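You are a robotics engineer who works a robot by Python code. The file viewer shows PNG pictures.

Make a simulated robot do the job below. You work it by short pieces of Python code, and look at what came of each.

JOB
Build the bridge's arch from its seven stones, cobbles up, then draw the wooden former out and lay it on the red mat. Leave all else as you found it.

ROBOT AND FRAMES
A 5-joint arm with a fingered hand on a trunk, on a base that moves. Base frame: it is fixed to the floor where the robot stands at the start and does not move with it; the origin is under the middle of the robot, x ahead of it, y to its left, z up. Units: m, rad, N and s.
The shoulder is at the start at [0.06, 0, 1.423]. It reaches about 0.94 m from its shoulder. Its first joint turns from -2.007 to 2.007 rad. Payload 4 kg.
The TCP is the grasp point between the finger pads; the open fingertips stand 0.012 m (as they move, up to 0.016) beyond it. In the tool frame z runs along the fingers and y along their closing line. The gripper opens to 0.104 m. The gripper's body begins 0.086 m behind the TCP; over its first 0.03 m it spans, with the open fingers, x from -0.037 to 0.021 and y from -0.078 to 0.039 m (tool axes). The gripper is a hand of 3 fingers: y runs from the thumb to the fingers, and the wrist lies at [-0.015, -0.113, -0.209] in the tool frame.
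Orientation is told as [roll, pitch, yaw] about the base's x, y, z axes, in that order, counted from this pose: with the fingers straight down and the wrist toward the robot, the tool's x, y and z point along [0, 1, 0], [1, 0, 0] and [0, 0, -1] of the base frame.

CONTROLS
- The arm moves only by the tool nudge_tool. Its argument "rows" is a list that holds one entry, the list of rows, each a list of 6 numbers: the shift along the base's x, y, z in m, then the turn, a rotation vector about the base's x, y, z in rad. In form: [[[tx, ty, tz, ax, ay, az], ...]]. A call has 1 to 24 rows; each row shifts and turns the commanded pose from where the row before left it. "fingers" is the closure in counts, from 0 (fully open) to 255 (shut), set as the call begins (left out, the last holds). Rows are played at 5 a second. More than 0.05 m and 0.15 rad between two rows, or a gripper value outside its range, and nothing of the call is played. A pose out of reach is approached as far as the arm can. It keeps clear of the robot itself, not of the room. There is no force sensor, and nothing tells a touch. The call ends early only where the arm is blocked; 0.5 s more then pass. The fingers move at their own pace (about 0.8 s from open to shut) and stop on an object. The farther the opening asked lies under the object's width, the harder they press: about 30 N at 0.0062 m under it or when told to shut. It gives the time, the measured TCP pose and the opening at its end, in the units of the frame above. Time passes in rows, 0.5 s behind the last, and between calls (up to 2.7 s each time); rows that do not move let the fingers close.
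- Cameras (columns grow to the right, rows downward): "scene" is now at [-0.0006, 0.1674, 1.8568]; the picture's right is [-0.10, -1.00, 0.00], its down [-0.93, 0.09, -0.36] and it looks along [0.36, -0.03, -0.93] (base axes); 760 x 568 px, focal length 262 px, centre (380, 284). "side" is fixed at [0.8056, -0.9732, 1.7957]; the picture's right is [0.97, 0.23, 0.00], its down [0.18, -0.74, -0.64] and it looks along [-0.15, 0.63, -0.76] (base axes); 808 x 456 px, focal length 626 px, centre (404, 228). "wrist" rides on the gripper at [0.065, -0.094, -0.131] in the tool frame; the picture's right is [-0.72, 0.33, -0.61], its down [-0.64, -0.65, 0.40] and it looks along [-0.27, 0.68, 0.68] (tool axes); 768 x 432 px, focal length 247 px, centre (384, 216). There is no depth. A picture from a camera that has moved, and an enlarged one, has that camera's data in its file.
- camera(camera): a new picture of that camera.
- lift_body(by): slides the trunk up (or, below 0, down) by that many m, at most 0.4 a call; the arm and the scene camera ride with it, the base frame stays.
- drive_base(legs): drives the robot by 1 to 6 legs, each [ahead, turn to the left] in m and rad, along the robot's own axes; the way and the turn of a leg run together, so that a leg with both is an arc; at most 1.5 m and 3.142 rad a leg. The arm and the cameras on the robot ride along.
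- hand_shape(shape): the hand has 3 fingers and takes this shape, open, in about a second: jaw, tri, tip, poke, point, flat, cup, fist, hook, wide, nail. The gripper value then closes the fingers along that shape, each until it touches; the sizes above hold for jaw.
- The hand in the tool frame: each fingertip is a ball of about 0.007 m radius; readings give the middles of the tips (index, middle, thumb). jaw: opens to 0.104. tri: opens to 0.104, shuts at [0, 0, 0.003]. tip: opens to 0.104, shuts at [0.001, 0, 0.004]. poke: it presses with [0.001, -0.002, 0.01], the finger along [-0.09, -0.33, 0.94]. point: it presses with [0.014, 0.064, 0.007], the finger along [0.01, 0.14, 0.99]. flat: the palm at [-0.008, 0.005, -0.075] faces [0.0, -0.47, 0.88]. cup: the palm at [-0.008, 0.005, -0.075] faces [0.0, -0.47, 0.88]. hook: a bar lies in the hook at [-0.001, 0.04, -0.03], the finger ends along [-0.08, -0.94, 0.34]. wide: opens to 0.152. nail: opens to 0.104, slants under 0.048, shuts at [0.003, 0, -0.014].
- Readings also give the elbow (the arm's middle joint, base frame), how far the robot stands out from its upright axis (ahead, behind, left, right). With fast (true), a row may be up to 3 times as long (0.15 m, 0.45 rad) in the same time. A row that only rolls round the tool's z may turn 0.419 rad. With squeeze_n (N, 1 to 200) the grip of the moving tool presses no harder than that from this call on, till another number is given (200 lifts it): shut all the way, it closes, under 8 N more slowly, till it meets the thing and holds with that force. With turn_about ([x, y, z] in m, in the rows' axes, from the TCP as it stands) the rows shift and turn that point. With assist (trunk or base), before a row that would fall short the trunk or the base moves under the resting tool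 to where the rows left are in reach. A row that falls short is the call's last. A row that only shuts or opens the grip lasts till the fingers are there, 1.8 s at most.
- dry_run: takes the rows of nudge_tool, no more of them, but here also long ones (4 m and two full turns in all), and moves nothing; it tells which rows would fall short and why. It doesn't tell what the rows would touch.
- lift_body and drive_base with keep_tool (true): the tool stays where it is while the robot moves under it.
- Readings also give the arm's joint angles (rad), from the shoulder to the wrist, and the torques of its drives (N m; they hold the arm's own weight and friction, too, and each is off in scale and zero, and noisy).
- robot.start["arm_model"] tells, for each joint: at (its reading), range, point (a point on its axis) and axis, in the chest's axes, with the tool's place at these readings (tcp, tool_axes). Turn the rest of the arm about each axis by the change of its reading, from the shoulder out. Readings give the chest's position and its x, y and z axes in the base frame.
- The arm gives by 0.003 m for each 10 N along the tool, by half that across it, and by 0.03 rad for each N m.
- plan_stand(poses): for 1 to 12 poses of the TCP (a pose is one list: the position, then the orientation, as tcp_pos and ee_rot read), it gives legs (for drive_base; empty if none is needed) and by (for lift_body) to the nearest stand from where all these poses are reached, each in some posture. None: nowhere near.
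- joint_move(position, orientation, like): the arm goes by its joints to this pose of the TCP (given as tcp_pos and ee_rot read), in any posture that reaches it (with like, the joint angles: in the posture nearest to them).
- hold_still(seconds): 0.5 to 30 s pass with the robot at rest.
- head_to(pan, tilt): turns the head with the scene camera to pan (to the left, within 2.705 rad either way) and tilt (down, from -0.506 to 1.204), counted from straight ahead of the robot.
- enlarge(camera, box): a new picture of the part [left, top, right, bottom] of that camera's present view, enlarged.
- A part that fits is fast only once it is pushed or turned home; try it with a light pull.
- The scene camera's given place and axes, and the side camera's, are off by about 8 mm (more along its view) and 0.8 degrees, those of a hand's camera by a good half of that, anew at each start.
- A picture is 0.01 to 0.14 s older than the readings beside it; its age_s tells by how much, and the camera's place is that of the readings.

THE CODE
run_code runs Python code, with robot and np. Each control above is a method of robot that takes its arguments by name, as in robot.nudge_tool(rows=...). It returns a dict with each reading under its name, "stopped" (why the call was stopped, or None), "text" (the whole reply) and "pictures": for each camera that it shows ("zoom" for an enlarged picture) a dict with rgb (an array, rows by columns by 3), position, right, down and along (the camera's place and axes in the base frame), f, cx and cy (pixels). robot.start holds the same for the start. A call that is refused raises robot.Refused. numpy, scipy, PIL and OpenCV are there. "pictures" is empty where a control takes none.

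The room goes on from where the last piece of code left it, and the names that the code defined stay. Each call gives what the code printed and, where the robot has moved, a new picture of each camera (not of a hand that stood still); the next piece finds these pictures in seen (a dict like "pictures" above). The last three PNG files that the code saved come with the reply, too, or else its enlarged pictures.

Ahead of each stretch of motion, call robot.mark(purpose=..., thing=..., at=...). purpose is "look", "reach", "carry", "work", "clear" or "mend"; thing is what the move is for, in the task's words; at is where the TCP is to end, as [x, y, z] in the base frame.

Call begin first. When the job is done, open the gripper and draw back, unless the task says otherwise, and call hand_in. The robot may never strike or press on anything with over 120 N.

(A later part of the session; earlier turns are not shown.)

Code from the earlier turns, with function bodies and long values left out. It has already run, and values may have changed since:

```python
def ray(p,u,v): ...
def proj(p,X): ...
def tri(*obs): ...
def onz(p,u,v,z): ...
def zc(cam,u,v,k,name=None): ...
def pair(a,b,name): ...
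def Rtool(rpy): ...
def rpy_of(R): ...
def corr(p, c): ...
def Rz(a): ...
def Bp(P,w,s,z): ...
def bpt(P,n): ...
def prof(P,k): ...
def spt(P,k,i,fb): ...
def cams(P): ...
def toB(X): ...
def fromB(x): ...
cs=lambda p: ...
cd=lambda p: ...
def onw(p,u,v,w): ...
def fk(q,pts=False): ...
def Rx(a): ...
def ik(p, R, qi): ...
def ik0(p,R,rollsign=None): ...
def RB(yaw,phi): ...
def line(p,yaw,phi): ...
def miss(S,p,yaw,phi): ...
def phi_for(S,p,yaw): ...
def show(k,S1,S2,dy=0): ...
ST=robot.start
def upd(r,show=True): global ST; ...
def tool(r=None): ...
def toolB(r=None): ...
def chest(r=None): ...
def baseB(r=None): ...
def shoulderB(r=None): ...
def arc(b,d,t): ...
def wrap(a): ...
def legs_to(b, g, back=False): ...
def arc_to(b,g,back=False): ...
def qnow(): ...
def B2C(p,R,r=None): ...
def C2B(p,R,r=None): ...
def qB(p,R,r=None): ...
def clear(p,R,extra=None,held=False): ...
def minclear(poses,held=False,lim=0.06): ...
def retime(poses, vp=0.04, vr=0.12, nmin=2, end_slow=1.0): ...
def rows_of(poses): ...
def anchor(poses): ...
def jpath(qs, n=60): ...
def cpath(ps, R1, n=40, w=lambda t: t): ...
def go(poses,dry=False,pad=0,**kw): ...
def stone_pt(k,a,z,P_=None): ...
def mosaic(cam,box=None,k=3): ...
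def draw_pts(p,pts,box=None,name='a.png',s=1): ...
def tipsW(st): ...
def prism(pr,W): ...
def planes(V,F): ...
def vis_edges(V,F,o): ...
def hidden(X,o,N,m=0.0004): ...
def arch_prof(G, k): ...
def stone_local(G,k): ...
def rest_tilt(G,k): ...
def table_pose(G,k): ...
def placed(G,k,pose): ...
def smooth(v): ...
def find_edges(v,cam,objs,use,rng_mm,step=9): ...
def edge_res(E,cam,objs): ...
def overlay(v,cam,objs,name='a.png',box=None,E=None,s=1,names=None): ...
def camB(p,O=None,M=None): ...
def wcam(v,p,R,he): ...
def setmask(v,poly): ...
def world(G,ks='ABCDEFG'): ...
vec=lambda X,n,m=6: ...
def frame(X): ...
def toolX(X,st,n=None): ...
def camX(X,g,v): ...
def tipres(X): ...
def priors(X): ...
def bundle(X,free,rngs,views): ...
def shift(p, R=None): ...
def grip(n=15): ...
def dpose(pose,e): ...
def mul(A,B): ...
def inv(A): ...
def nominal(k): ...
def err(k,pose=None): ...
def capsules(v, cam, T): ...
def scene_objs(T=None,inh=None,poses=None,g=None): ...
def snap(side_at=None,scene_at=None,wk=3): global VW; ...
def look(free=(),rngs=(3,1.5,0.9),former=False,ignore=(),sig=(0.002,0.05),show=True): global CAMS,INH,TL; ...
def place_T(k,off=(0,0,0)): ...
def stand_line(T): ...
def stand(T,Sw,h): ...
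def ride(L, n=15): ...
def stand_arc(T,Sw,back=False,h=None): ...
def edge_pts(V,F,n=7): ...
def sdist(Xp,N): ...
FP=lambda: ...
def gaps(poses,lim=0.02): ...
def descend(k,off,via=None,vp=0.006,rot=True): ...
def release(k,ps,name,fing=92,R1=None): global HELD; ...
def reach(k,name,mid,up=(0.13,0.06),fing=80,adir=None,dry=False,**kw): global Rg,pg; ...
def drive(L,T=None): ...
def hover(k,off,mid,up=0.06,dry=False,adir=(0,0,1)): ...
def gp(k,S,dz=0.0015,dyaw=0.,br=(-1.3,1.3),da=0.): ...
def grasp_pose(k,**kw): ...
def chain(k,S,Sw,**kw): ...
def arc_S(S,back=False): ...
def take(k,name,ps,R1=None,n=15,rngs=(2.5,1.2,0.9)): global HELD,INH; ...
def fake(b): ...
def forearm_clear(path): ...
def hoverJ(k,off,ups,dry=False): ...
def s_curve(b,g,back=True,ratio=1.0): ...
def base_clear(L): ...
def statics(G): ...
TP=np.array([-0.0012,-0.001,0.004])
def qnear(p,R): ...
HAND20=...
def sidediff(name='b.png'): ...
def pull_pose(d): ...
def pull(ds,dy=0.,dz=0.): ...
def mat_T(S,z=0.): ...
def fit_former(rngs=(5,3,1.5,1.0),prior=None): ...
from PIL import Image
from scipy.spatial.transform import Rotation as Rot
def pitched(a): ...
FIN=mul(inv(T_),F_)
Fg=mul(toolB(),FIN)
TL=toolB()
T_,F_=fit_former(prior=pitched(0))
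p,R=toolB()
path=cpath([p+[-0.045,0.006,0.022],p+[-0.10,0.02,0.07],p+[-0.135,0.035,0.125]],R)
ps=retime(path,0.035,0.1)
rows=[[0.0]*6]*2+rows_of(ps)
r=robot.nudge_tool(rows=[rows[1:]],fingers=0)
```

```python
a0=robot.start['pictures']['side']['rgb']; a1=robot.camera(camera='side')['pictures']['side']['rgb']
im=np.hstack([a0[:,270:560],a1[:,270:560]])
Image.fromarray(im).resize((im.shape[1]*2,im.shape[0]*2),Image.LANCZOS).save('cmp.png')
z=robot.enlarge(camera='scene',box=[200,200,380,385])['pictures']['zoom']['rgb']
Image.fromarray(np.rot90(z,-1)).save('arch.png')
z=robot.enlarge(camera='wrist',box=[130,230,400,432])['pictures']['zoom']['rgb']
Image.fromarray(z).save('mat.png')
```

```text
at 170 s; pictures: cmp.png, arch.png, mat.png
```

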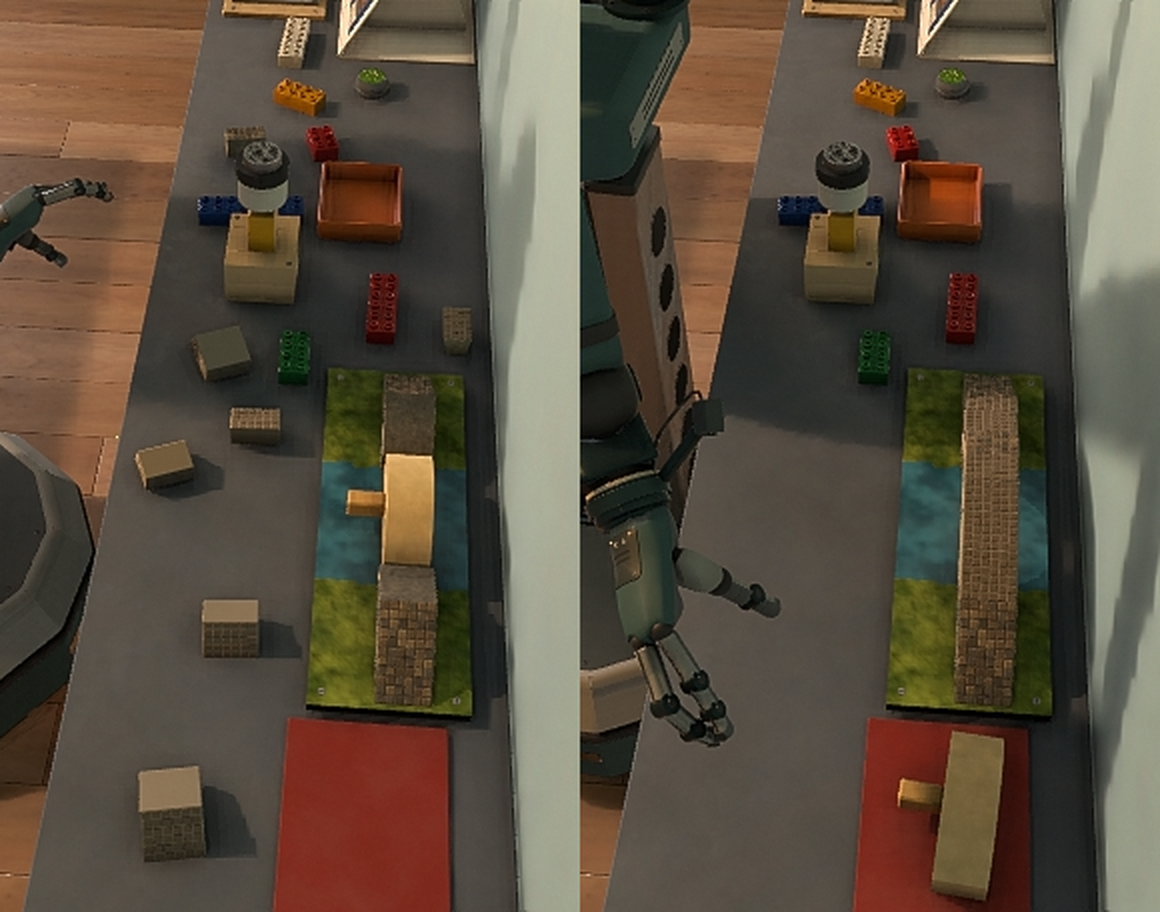

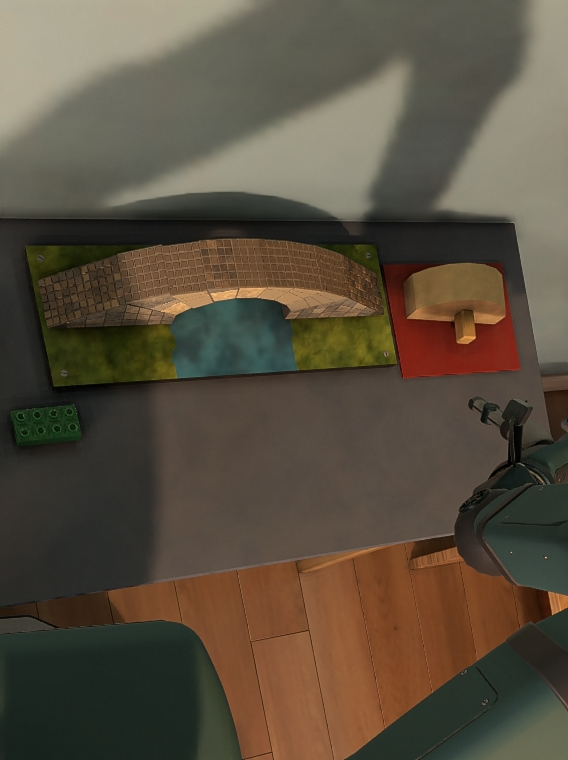

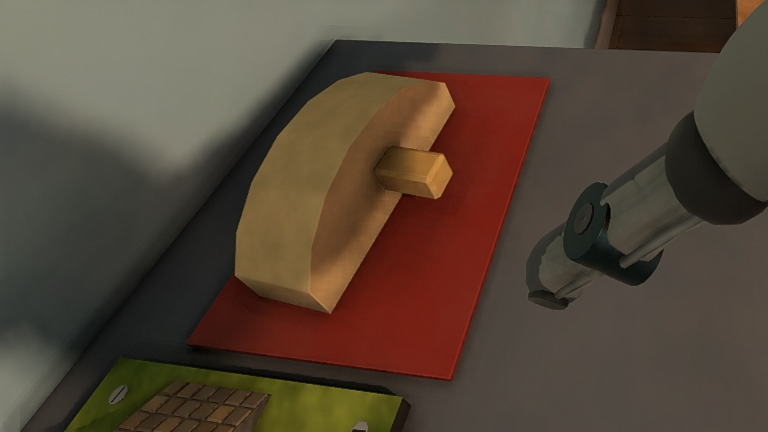

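Request:
hand_in()

```text
Handed in.
```

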